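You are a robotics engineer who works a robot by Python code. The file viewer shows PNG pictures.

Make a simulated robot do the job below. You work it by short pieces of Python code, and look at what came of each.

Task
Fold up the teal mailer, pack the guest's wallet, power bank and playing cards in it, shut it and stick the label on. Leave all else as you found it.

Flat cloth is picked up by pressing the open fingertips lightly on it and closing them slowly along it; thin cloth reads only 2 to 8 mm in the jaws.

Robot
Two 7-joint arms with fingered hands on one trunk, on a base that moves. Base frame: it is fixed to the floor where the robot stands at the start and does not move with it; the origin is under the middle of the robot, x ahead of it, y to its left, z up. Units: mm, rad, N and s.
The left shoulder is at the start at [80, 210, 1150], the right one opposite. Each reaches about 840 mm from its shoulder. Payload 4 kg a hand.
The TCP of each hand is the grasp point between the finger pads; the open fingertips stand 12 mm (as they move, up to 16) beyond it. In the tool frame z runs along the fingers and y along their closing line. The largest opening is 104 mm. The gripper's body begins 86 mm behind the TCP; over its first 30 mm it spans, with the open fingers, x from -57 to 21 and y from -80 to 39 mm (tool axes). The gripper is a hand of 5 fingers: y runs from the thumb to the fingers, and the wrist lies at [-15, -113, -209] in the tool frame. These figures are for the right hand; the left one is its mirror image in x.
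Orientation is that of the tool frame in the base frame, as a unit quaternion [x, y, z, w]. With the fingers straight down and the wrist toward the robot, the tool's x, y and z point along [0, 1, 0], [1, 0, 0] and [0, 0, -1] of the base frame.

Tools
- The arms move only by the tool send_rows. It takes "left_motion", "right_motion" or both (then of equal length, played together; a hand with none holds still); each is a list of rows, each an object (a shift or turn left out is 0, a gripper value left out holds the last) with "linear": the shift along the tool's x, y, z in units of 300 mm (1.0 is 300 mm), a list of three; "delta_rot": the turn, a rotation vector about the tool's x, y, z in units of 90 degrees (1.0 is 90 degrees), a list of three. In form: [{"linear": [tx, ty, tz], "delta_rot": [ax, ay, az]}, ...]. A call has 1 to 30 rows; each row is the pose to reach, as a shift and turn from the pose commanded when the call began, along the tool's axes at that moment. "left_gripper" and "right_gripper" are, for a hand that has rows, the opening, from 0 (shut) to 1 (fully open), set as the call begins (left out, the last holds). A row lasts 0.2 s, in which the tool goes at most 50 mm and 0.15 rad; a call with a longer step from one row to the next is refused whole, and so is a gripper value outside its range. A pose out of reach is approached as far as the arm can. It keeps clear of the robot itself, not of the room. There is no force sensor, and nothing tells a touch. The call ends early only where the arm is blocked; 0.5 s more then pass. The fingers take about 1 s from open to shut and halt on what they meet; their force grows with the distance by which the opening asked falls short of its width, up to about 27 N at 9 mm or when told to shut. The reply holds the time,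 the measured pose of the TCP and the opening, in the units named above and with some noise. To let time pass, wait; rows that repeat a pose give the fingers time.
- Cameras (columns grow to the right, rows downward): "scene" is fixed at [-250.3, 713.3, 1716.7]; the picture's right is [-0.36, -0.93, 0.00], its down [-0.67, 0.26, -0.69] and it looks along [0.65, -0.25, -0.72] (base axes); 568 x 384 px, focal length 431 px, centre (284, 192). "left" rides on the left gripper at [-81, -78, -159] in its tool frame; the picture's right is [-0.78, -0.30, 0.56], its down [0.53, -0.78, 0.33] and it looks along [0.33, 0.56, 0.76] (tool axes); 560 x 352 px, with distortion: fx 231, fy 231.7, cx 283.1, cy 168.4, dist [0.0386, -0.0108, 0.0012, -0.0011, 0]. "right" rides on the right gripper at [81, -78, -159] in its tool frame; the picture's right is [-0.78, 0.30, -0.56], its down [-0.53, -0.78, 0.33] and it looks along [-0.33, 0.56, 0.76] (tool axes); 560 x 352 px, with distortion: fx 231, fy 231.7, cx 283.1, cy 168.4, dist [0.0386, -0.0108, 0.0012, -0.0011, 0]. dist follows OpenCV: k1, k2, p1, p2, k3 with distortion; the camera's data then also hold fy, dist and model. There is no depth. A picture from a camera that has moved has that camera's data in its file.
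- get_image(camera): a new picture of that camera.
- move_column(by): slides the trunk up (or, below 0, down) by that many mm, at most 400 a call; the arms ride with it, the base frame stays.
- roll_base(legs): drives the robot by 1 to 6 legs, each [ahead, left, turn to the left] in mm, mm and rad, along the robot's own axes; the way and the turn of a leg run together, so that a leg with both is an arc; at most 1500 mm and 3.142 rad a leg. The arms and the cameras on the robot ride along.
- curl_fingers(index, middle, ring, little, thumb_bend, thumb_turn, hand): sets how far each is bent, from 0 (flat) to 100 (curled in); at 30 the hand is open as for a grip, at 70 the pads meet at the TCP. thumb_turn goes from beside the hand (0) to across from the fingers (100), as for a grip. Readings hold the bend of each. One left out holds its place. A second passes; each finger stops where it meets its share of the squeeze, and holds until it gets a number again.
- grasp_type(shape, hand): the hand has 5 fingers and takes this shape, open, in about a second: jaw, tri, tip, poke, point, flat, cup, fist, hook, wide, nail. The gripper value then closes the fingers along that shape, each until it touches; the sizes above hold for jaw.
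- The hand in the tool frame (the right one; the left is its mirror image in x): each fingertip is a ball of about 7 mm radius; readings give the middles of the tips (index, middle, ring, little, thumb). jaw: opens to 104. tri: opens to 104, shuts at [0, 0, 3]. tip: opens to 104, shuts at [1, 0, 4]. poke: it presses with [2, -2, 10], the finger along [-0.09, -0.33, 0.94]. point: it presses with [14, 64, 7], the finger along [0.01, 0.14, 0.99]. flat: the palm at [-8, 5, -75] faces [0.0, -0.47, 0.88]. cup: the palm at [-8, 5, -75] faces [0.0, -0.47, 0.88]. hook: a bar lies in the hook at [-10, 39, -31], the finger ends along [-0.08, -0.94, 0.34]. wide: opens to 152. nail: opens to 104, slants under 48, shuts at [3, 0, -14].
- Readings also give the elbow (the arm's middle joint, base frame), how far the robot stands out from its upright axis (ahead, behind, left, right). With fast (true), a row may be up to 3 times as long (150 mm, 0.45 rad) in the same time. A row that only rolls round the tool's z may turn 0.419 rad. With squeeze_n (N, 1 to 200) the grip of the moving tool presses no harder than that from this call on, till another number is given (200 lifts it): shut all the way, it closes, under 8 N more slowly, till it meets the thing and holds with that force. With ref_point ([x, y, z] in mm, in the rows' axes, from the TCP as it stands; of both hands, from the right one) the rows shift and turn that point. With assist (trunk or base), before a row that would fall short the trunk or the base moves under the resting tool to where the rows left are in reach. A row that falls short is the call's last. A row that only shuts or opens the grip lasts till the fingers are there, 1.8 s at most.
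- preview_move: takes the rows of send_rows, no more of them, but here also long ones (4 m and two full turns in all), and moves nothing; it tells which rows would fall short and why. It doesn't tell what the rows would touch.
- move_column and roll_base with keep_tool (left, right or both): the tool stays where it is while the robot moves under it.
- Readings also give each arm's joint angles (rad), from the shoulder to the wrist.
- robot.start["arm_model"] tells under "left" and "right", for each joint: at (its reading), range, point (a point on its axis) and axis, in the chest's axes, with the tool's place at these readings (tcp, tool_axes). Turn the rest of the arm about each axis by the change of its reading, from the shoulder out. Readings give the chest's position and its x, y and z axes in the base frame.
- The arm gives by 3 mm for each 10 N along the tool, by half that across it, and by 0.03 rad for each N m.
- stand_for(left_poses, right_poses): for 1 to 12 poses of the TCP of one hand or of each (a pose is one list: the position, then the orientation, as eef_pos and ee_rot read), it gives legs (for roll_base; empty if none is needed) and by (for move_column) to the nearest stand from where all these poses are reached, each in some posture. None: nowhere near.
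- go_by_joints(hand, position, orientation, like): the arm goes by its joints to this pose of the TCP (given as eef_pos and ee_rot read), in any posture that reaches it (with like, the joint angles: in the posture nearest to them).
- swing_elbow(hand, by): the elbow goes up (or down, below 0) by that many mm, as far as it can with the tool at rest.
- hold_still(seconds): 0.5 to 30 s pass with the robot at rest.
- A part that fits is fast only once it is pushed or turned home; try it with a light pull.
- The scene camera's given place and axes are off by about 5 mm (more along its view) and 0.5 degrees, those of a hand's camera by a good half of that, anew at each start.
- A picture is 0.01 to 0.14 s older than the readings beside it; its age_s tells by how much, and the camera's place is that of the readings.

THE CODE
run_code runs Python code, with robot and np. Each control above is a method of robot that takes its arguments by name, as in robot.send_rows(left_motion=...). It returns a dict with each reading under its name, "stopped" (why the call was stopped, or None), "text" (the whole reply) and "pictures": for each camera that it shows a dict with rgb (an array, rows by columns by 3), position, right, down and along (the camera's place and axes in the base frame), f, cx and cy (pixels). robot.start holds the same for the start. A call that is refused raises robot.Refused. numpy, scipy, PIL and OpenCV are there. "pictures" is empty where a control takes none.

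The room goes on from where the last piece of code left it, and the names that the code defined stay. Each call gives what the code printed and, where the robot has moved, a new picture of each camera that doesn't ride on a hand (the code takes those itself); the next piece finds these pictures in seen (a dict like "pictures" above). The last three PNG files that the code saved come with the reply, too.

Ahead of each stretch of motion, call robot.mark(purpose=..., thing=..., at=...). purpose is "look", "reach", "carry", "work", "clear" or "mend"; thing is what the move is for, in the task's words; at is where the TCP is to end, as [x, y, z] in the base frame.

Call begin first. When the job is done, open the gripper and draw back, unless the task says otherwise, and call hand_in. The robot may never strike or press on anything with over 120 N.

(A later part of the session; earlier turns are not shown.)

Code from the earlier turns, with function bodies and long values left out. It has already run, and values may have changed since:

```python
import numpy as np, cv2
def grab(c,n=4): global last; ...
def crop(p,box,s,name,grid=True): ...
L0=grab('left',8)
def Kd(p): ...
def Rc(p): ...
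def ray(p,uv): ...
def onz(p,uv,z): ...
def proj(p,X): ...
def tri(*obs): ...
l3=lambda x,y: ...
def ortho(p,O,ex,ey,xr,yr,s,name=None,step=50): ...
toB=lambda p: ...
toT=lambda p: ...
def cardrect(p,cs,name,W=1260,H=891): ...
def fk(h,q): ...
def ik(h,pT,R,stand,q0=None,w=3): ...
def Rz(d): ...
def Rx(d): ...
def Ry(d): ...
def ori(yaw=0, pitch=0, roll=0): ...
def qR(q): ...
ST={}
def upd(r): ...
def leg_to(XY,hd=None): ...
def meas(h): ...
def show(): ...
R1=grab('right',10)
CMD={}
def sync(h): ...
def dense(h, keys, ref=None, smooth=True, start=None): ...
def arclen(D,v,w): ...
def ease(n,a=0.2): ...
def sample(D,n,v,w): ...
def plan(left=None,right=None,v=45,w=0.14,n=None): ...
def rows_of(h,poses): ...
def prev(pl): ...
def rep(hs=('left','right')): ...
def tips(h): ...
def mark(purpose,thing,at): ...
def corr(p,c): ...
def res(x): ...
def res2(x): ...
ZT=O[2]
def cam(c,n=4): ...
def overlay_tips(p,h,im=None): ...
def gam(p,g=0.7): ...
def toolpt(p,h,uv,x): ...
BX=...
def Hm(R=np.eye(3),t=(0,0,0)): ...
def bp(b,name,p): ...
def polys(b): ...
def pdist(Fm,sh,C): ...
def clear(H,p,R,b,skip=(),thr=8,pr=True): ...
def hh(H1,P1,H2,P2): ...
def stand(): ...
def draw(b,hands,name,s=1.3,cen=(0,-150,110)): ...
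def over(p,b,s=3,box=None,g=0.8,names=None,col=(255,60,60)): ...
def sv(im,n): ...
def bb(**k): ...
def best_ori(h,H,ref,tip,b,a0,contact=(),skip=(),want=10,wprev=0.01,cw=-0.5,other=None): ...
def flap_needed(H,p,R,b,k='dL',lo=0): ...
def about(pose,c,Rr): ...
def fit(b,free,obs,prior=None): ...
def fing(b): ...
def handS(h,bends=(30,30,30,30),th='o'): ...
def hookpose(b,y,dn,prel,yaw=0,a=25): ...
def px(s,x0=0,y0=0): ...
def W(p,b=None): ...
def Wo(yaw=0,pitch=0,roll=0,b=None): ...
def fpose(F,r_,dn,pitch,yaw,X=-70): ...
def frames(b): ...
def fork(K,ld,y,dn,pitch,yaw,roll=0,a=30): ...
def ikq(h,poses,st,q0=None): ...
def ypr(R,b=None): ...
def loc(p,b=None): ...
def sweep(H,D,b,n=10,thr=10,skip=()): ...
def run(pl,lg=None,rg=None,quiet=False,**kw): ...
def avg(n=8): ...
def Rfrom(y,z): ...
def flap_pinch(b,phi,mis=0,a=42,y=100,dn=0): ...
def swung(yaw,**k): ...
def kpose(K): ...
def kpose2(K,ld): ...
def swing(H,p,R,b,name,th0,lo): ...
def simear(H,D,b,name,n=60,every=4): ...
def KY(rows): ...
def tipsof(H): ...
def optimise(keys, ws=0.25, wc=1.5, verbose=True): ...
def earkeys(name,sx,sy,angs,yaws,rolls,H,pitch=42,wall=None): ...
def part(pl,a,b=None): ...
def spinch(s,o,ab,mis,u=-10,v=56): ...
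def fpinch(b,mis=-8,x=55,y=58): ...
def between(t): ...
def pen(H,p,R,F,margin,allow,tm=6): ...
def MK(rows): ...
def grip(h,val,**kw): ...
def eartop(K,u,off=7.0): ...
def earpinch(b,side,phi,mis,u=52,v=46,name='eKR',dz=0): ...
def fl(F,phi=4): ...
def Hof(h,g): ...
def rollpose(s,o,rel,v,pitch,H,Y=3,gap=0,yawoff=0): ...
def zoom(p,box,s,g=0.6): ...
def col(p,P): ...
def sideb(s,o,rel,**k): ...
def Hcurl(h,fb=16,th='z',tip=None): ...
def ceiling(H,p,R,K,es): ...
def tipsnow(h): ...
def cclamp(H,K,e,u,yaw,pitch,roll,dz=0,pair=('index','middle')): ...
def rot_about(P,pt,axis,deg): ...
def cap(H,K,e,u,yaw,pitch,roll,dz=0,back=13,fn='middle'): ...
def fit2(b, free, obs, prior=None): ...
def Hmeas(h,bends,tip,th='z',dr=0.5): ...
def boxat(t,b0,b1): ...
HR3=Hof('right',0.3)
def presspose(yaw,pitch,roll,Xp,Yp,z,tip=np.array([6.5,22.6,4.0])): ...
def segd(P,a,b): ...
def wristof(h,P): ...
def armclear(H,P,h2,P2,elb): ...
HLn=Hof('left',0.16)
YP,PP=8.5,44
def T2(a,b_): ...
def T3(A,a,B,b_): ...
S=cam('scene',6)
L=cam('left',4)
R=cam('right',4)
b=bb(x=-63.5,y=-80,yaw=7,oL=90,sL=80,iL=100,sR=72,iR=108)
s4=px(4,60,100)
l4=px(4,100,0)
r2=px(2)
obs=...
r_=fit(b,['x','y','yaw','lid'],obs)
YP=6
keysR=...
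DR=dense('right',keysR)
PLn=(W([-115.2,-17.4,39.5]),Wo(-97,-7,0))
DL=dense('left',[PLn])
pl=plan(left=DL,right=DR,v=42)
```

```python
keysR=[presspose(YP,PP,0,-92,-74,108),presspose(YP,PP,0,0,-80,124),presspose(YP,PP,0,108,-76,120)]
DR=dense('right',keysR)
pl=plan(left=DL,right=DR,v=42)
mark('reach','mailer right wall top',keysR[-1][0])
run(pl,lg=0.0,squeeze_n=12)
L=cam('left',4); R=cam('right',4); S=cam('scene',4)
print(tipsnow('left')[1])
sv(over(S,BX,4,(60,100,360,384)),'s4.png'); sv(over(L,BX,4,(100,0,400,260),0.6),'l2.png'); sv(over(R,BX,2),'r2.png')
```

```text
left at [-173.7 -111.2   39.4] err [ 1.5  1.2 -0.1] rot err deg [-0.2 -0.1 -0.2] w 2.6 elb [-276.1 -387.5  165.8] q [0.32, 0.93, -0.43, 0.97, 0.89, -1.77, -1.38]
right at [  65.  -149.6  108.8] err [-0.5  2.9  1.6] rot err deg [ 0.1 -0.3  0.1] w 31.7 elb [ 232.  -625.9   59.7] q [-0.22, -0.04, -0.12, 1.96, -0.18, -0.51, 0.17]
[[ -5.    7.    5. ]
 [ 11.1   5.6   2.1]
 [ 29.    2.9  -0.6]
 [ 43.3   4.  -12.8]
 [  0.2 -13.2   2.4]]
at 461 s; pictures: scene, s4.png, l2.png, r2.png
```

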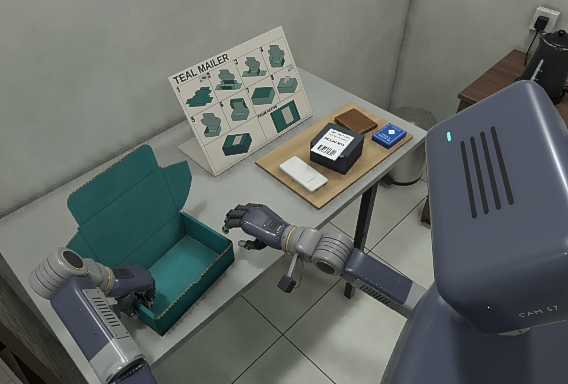

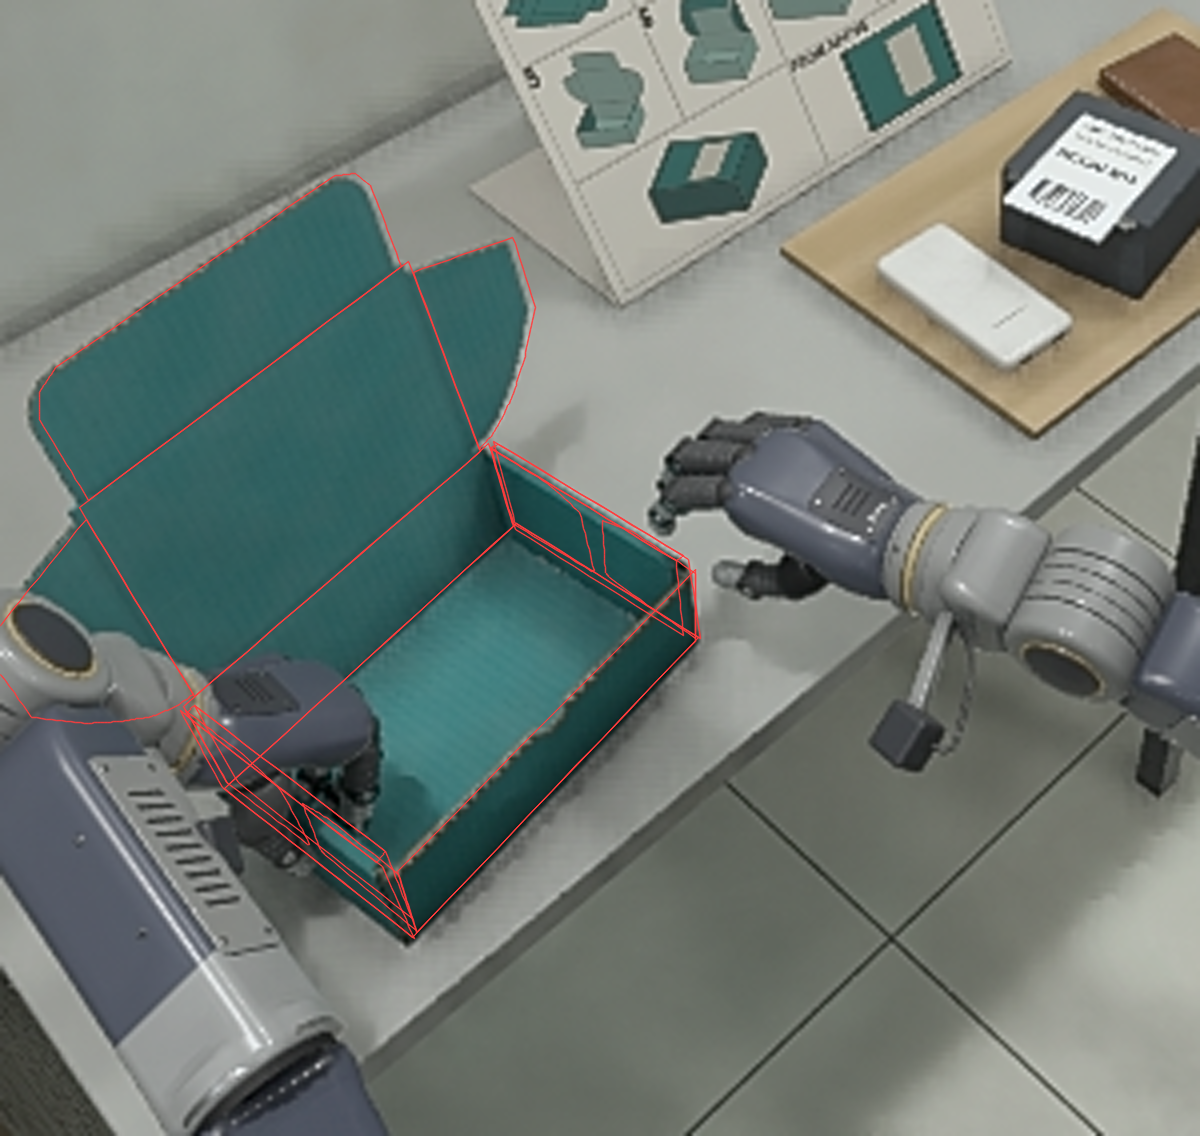

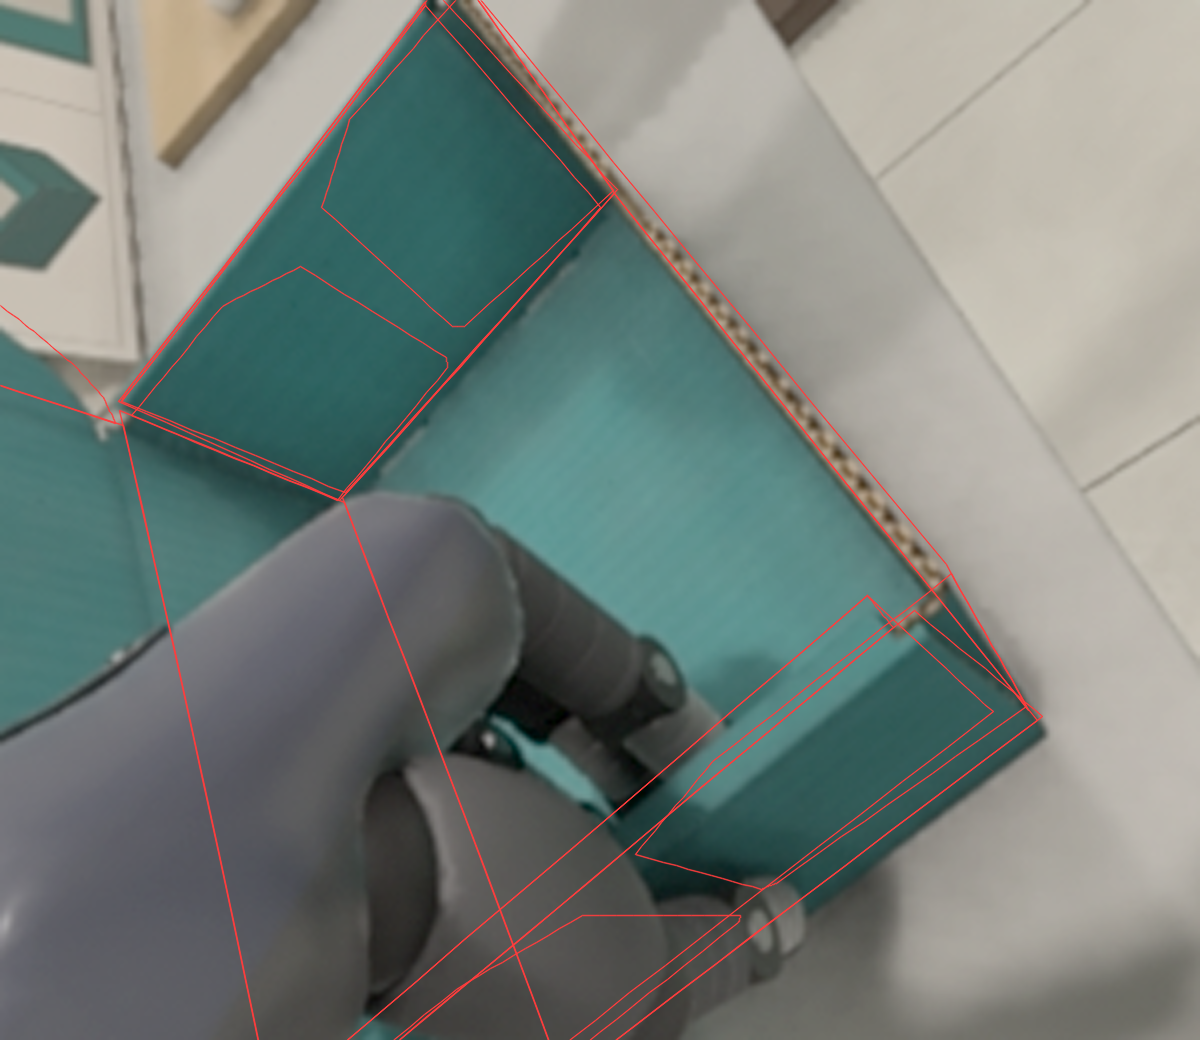

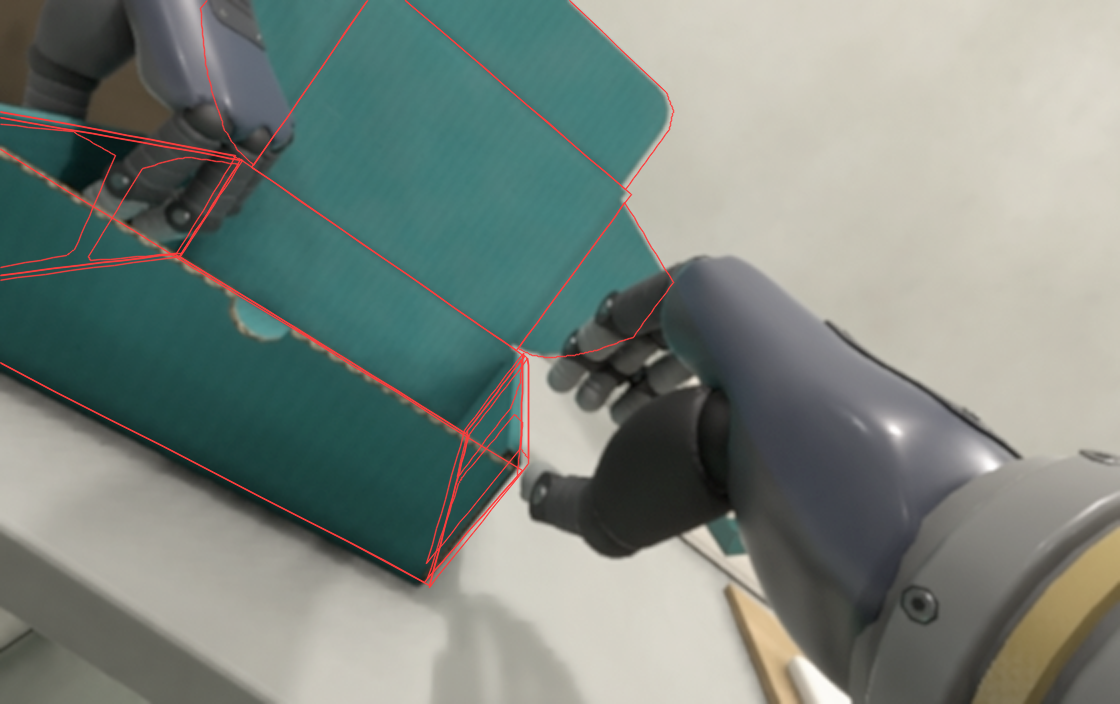

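```python
sv(over(R,BX,12,(225,165,305,255),0.45),'rz.png'); sv(zoom(R,(225,165,305,255),12,0.45),'rz2.png')
```

```text
at 461 s; pictures: rz.png, rz2.png
```

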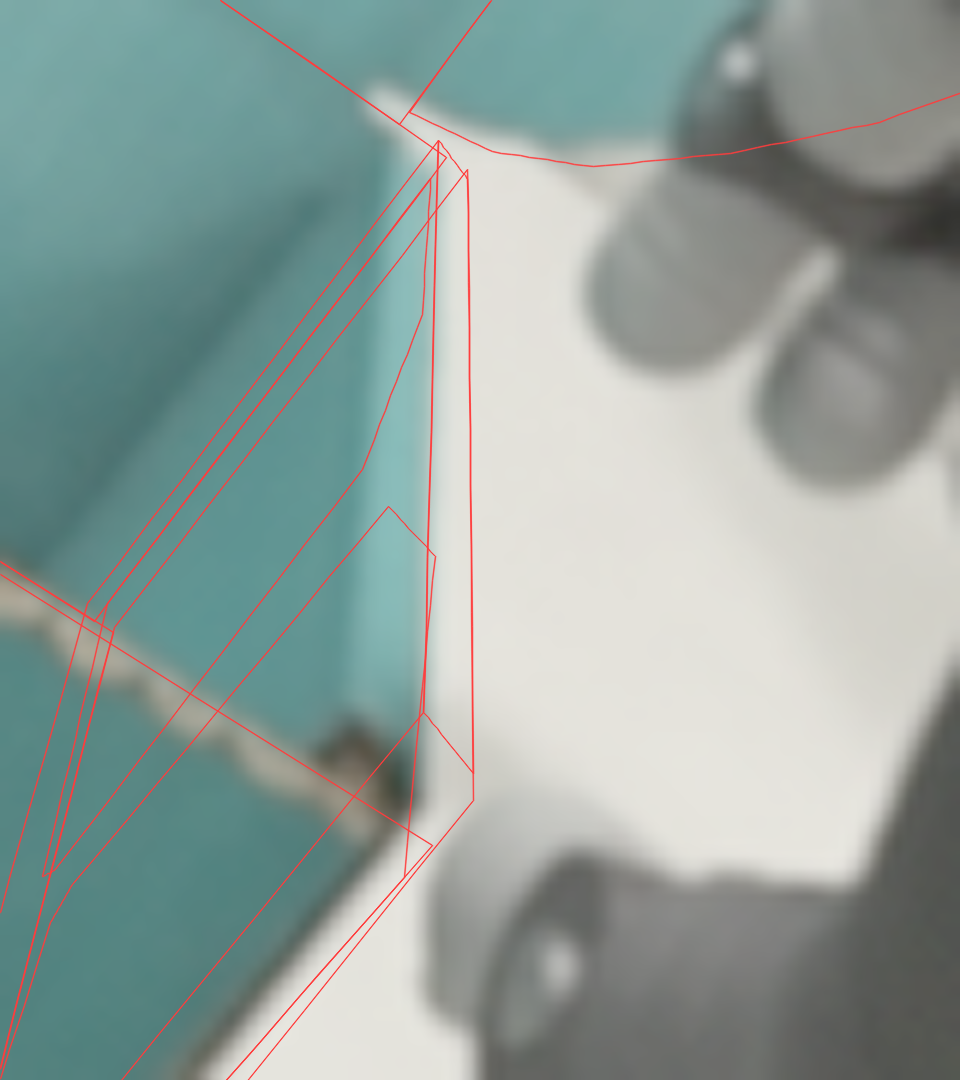

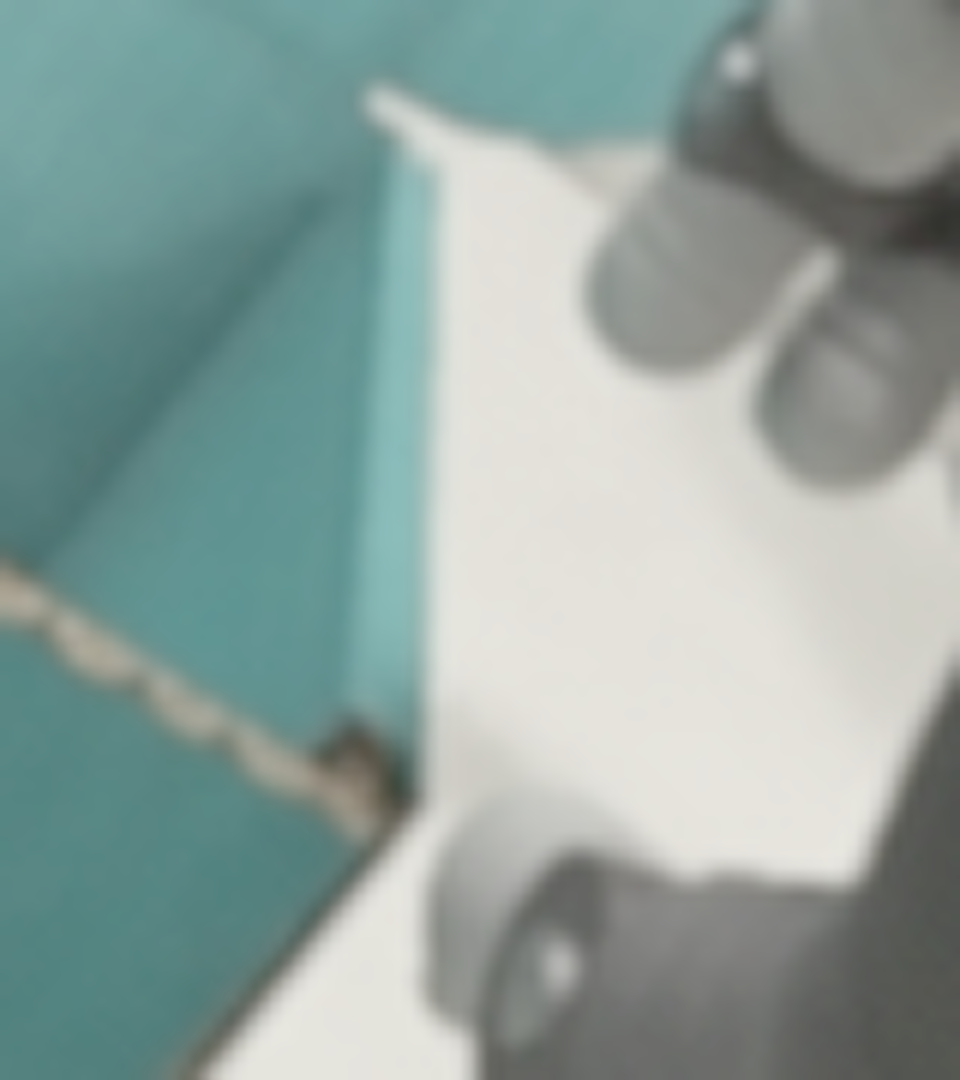

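```python
P1=presspose(YP,PP,0,108.3,-68.5,98); P2=presspose(YP,PP,0,108.3,-68.5,76)
pl=plan(right=dense('right',[P1,P2]),n=7)
print([np.round(loc(p[0]+p[1]@np.array([6.5,22.6,4])),1) for p in pl['right']])
mark('work','mailer right wall top',P2[0])
run(pl,squeeze_n=200)
print([np.round(loc(t),1) for t in tips('right')])
R=cam('right',4); L=cam('left',4)
sv(zoom(R,(235,135,335,235),10,0.45),'rz2.png'); sv(zoom(L,(100,0,300,150),5,0.5),'lz.png')
```

```text
[array([108.1, -73.8, 115.8]), array([108.2, -70.8, 109.1]), array([108.3, -68.8, 102. ]), array([108.3, -68.5,  94.7]), array([108.3, -68.5,  87.4]), array([108.3, -68.5,  80. ]), array([108.3, -68.5,  76. ])]
right at [  62.5 -145.4   69.7] err [-2.1 -0.4  6.5] rot err deg [1.1 0.2 0.2] w 32.7 elb [ 233.3 -636.4   63.5] q [-0.21, -0.07, -0.12, 1.83, -0.23, -0.34, 0.22]
[array([106.8, -66.6,  84.8]), array([123.3, -67.5,  82.1]), array([139.9, -67.4,  86.5]), array([155.7, -73.9,  96.3]), array([ 116.6, -100.9,   51. ])]
at 463 s; pictures: scene, rz2.png, lz.png
```

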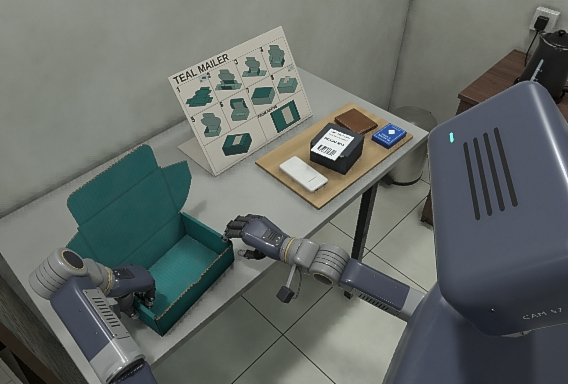

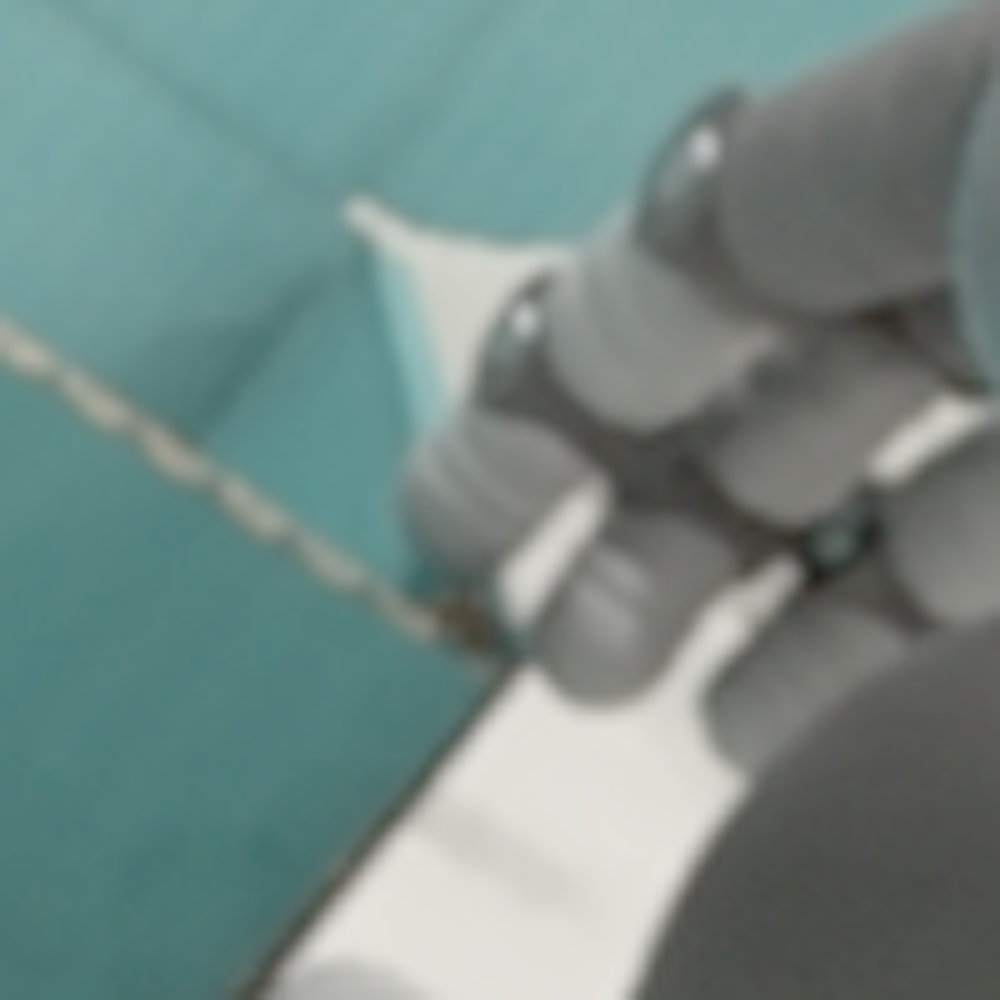

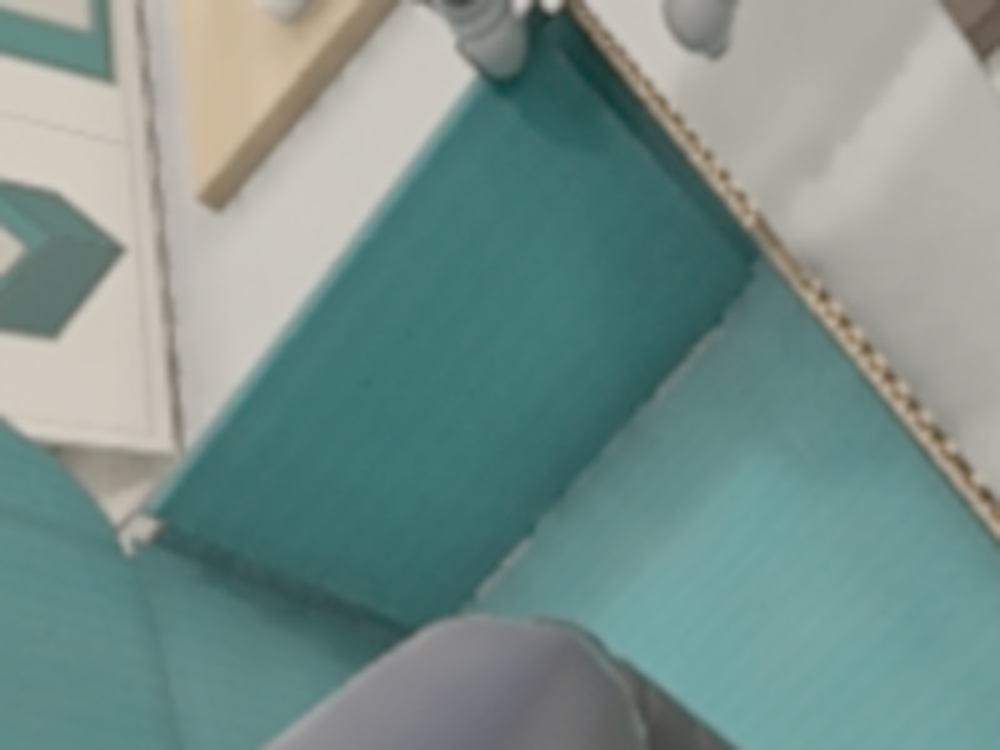

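```python
S=cam('scene',16)
St=S
sv(zoom(S,(245,95,425,215),7,0.7),'tray.png')
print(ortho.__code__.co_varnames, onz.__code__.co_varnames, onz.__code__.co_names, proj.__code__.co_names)
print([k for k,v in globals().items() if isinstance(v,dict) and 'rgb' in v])
```

```text
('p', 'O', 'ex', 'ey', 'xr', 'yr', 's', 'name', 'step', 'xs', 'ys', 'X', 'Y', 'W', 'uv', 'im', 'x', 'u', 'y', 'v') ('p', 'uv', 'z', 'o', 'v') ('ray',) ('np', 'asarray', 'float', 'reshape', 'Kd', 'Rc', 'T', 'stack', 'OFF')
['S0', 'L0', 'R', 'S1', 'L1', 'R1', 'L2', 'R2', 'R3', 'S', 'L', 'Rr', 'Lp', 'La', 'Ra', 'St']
at 463 s; pictures: tray.png
```

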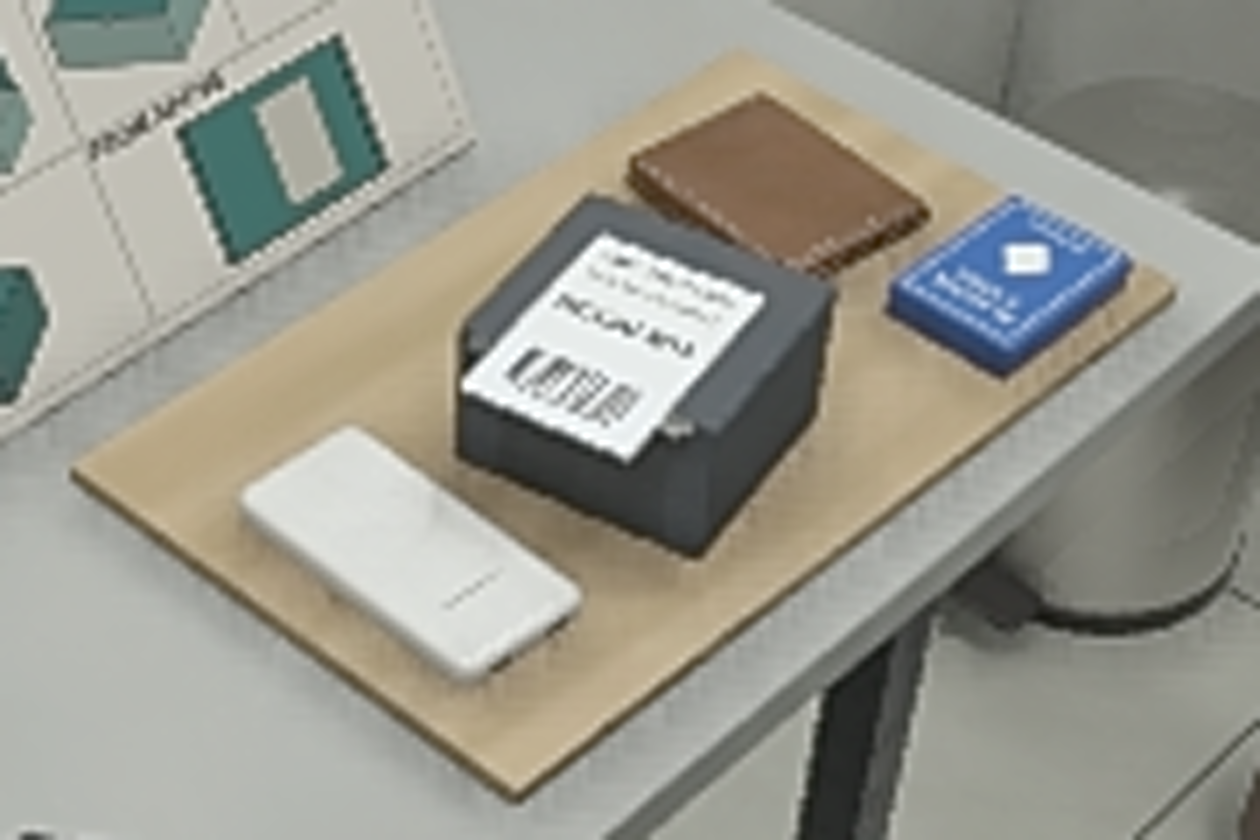

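```python
s7=px(7,245,95)
def oz(p,uv,z): return np.round(toT(onz(p,uv,ZT+z)),1)
print('tray top',[oz(St,s7(*q),8) for q in [(70,472),(515,795),(1178,288),(738,45)]])
print('tray bot',[oz(St,s7(*q),0) for q in [(72,480),(516,806),(1176,296)]])
print('bank top',[oz(St,s7(*q),23) for q in [(232,492),(347,419),(590,595),(462,682)]])
print('wallet top',[oz(St,s7(*q),28) for q in [(628,162),(762,88),(932,203),(795,268)]])
print('cards top',[oz(St,s7(*q),27) for q in [(888,290),(1015,193),(1132,255),(1008,352)]])
print('disp bottom',[oz(St,s7(*q),8) for q in [(455,455),(697,560),(818,410)]])
for z in (70,80,90):
    print('disp top',z,[oz(St,s7(*q),z) for q in [(462,322),(585,193),(838,285),(718,432)]])
    print('label',z,[oz(St,s7(*q),z) for q in [(460,385),(600,232),(768,295),(628,465)]])
a=np.hstack([gam(R1['rgb']) if False else R1['rgb'],L0['rgb']]); sv(np.kron(a,np.ones((1,1,1))).astype(np.uint8),'old.png')
```

```text
tray top [array([333.1,  80.8,   8. ]), array([ 327.4, -175.7,    8. ]), array([ 768. , -188.1,    8. ]), array([779.2,  73.6,   8. ])]
tray bot [array([336. ,  83.2,   0. ]), array([ 329. , -175.4,    0. ]), array([ 772.1, -186.4,   -0. ])]
bank top [array([361.1,  11. ,  23. ]), array([427.6,   8.3,  23. ]), array([ 418.4, -134.7,   23. ]), array([ 346.6, -130.3,   23. ])]
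wallet top [array([645. ,  34.9,  28. ]), array([734.6,  26.6,  28. ]), array([718. , -84.5,  28. ]), array([636.7, -68.7,  28. ])]
cards top [array([ 654.1, -107. ,   27. ]), array([ 751.9, -106.6,   27. ]), array([ 750.6, -170.5,   27. ]), array([ 656. , -169.7,   27. ])]
disp bottom [array([455.5, -29.2,   8. ]), array([ 477.3, -143.9,    8. ]), array([ 587.2, -122.5,    8. ])]
disp top 70 [array([465.9, -20.3,  70. ]), array([568.6,   0. ,  70. ]), array([ 594.6, -117.4,   70. ]), array([ 486.3, -139.6,   70. ])]
label 70 [array([435.6, -46.5,  70. ]), array([552.2, -22.4,  70. ]), array([ 568.7, -100.4,   70. ]), array([ 446.1, -126.4,   70. ])]
disp top 80 [array([456.6, -28.1,  80. ]), array([558.,  -8.,  80.]), array([ 583.7, -124. ,   80. ]), array([ 476.7, -145.9,   80. ])]
label 80 [array([426.6, -53.9,  80. ]), array([541.8, -30.1,  80. ]), array([ 558.1, -107.2,   80. ]), array([ 437. , -132.9,   80. ])]
disp top 90 [array([447.3, -35.9,  90. ]), array([547.4, -16.1,  90. ]), array([ 572.8, -130.6,   90. ]), array([ 467.2, -152.2,   90. ])]
label 90 [array([417.7, -61.4,  90. ]), array([531.4, -37.9,  90. ]), array([ 547.6, -114. ,   90. ]), array([ 427.9, -139.4,   90. ])]
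at 463 s; pictures: old.png
```

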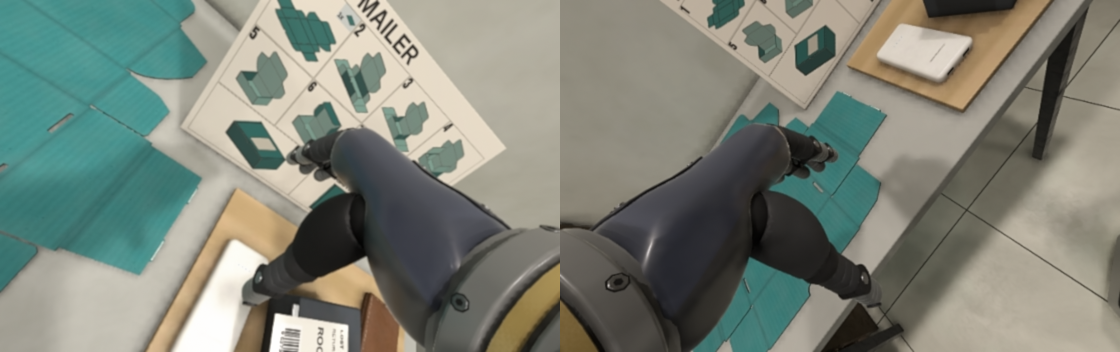

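```python
print(ST['stands out'],ST['robot x, y, heading'],stand())
def Tp(x,y,z,yaw,pitch=0,roll=0): return (np.array([x,y,z],float),ori(yaw,pitch,roll))
print(ypr(ori(10,20,0)))
pR=CMD['right']
keysR=[(pR[0]+[2,-3,28],pR[1]),Tp(170,-140,150,6,32),Tp(320,-105,170,-3,12)]
DR=dense('right',keysR)
pL=CMD['left']
DL=dense('left',[(pL[0]+[0,12,0.5],ori(-97.5,-7,0))])
pl=plan(left=DL,right=DR,v=44); print(len(pl['right']))
# left waits till the right finger is off the wall
n=len(pl['right']); Dl=sample(DL,n-2,45,0.14) if False else None
pl['left']=[pL,pL]+plan(left=DL,n=n-2)['left']
sweep(HR3,DR,BX,n=8,thr=12)
prev(pl)
print(leg_to((201,-681)))
```

```text
[631.0, 270.0, 351.0, 286.0] [-155.7, 426.1, 0.43] [  13.9 -678.   358.4]
[10. 20.  0.]
8
   0 [117. -87.  63.] F:5(index3) eFR:-2(index3) oR:-1(middle3) sR:-6(index3) iR:-6(index3)
   57 [123. -91. 102.] 
   114 [157. -94. 127.] 
   171 [204. -97. 145.] 
   228 [245. -98. 155.] 
   285 [287. -97. 163.] 
   342 [330. -93. 168.] 
   399 [375. -87. 170.] 
preview 8 rows: every row is in reach
left fingertips at the last pose, as now bent (base frame): [[292.0, 831.0, 876.0], [308.0, 837.0, 878.0], [324.0, 844.0, 881.0], [339.0, 846.0, 893.0], [293.0, 852.0, 880.0]]
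right fingertips at the last pose, as now bent (base frame): [[517.0, 401.0, 1012.0], [519.0, 384.0, 1012.0], [525.0, 369.0, 1016.0], [529.0, 354.0, 1029.0], [474.0, 378.0, 1003.0]]
[-0.34897062167121595, -185.02695879713838, -0.0072932707380383155]
at 463 s; pictures: scene
```

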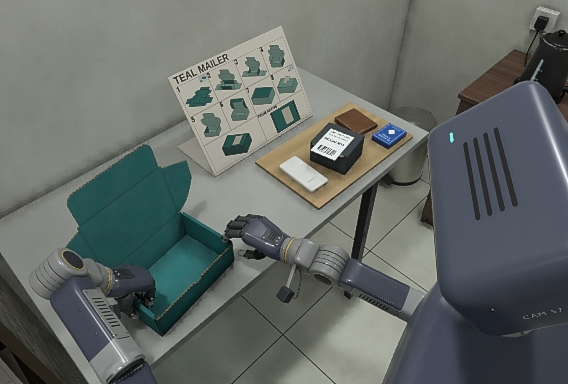

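```python
DL=dense('left',[(pL[0]+[-3,17,0.5],ori(-97.5,-7,0))])
pl['left']=[pL,pL]+plan(left=DL,n=n-2)['left']
mark('reach','wallet',keysR[-1][0])
run(pl)
Rv1=cam('right',6); S=cam('scene',4); L=cam('left',3)
sv(zoom(Rv1,(0,0,560,352),2,0.7),'r2.png')
b=bb(x=-66,y=-77.5,yaw=0)
sv(over(S,b,4,(60,100,360,384)),'s4.png')
```

```text
left at [-177.2  -94.5   41.7] err [1.1 0.9 1.7] rot err deg [-0.2  0.   0.2] w 3.4 elb [-273.2 -361.1  189.6] q [0.28, 1.04, -0.44, 0.76, 0.92, -1.78, -1.57]
right at [ 320.1 -105.3  169.4] err [ 0.1 -0.3 -0.6] rot err deg [ 0.  -0.1  0.1] w 31.7 elb [ 254.1 -432.1  111.5] q [0.2, 0.67, 0.14, 1.77, 0.13, -1.6, -0.23]
at 466 s; pictures: scene, r2.png, s4.png
```

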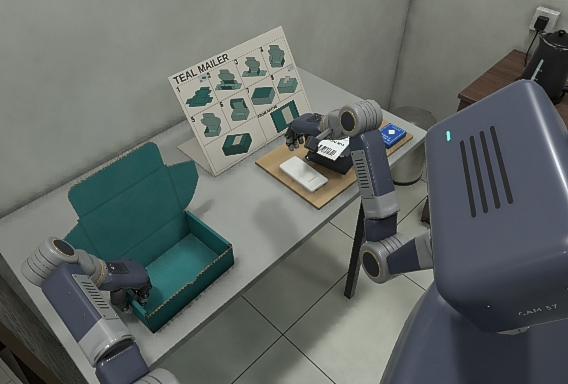

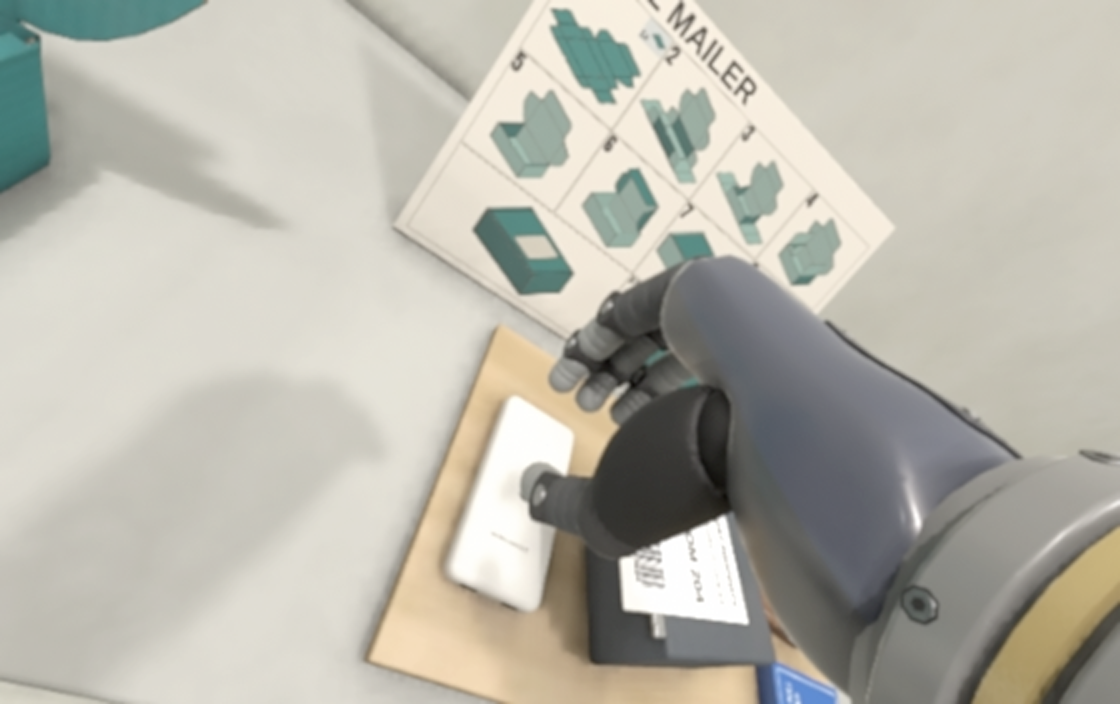

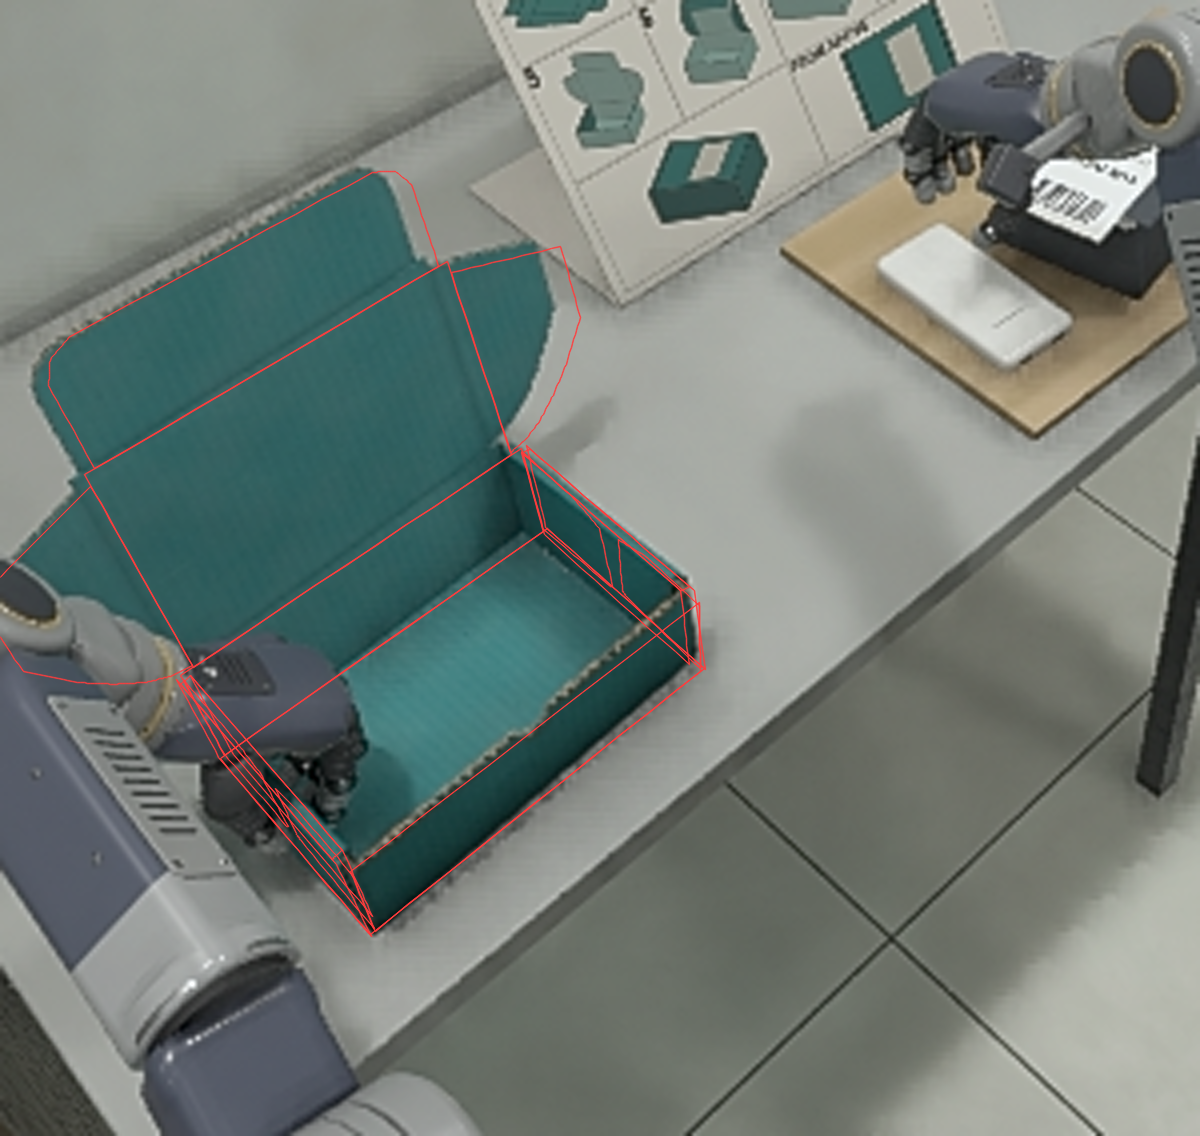

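```python
mark('carry','mailer',CMD['left'][0]+[185,0,0])
r=robot.roll_base(legs=[[0,-185,-0.0073]]); upd(r); print(r['stopped'],stand())
sync('left'); sync('right'); rep()
Rv2=cam('right',6); S=cam('scene',4); L=cam('left',3)
sv(zoom(Rv2,(0,0,560,352),2,0.7),'r2.png')
b=bb(x=118,y=-74,yaw=3)
sv(over(S,b,4,(100,70,400,354)),'s4.png'); sv(over(L,b,2),'l2.png')
```

```text
None [ 206.9 -674.4  357.8]
left at [ 15.4 -91.7  40.4] err [0. 0. 0.] rot err deg [0. 0. 0.] w 3.5 elb [ -91.6 -362.5  194.7] q [0.28, 1.04, -0.44, 0.76, 0.92, -1.78, -1.58]
right at [ 515.8 -105.6  166.8] err [0. 0. 0.] rot err deg [0. 0. 0.] w 31.7 elb [ 438.1 -430.1  110.7] q [0.2, 0.67, 0.14, 1.77, 0.13, -1.6, -0.23]
at 467 s; pictures: scene, r2.png, s4.png, l2.png
```

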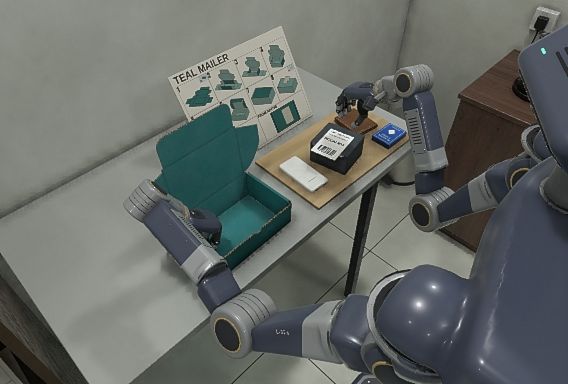

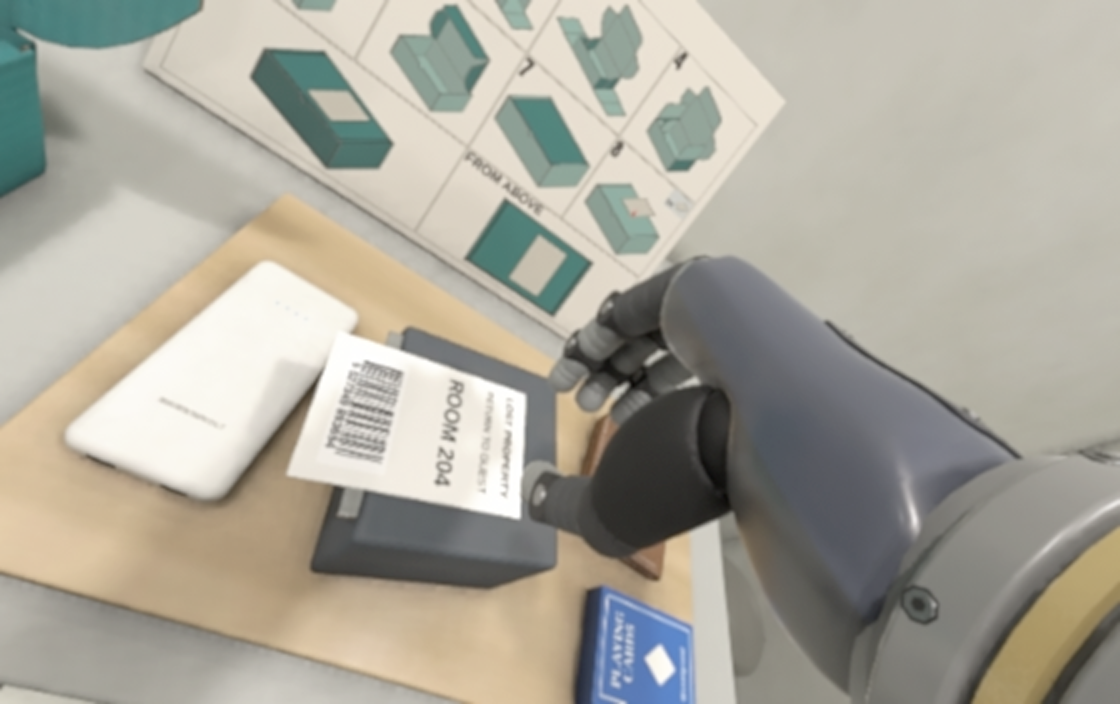

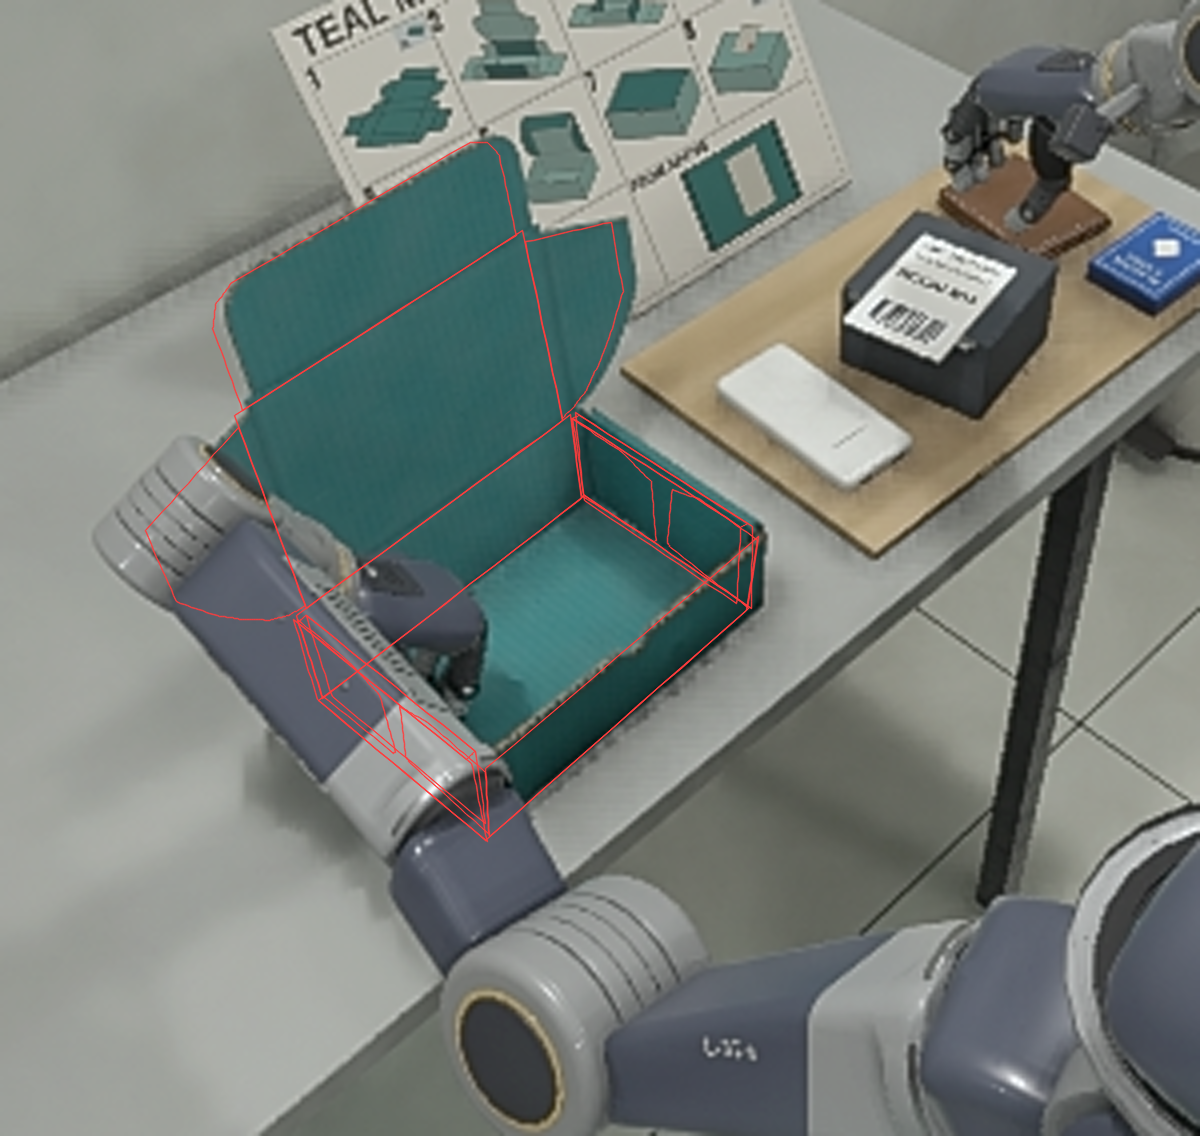

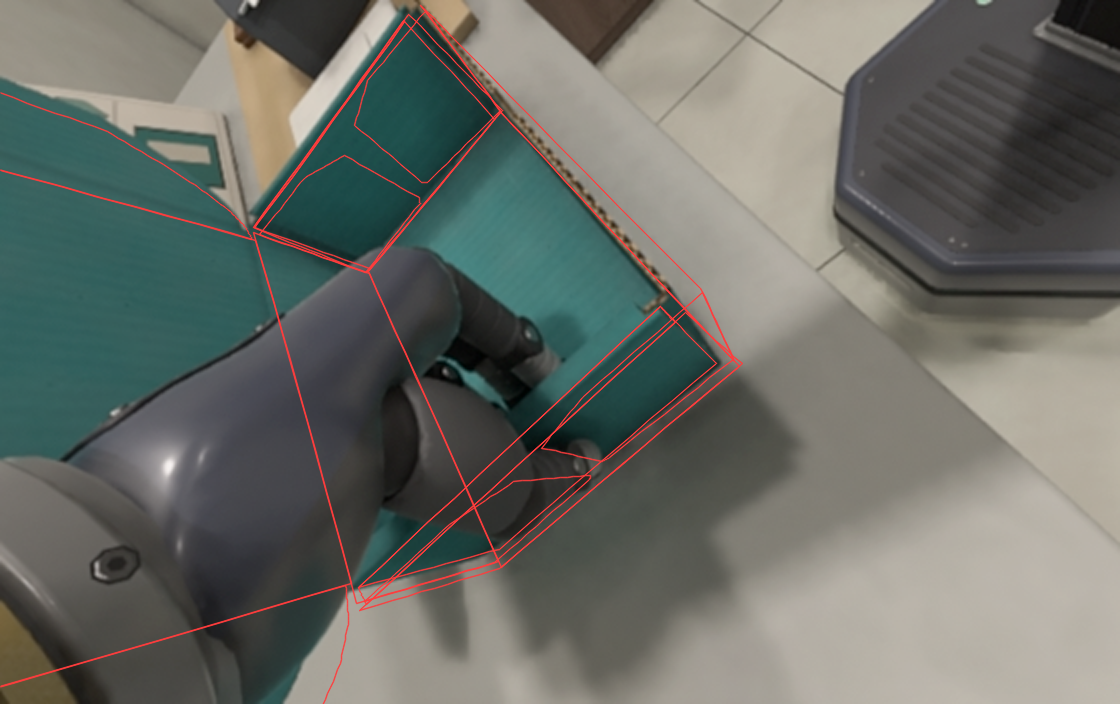

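```python
sv(zoom(Rv2,(20,110,380,352),3.5,1.0) if False else zoom(Rv2,(20,110,200,270),6,1.2),'a.png')
sv(zoom(Rv2,(130,150,370,352),5,0.8),'b.png')
sv(zoom(Rv1,(170,150,430,352),5,1.0),'c.png')
```

```text
at 467 s; pictures: a.png, b.png, c.png
```

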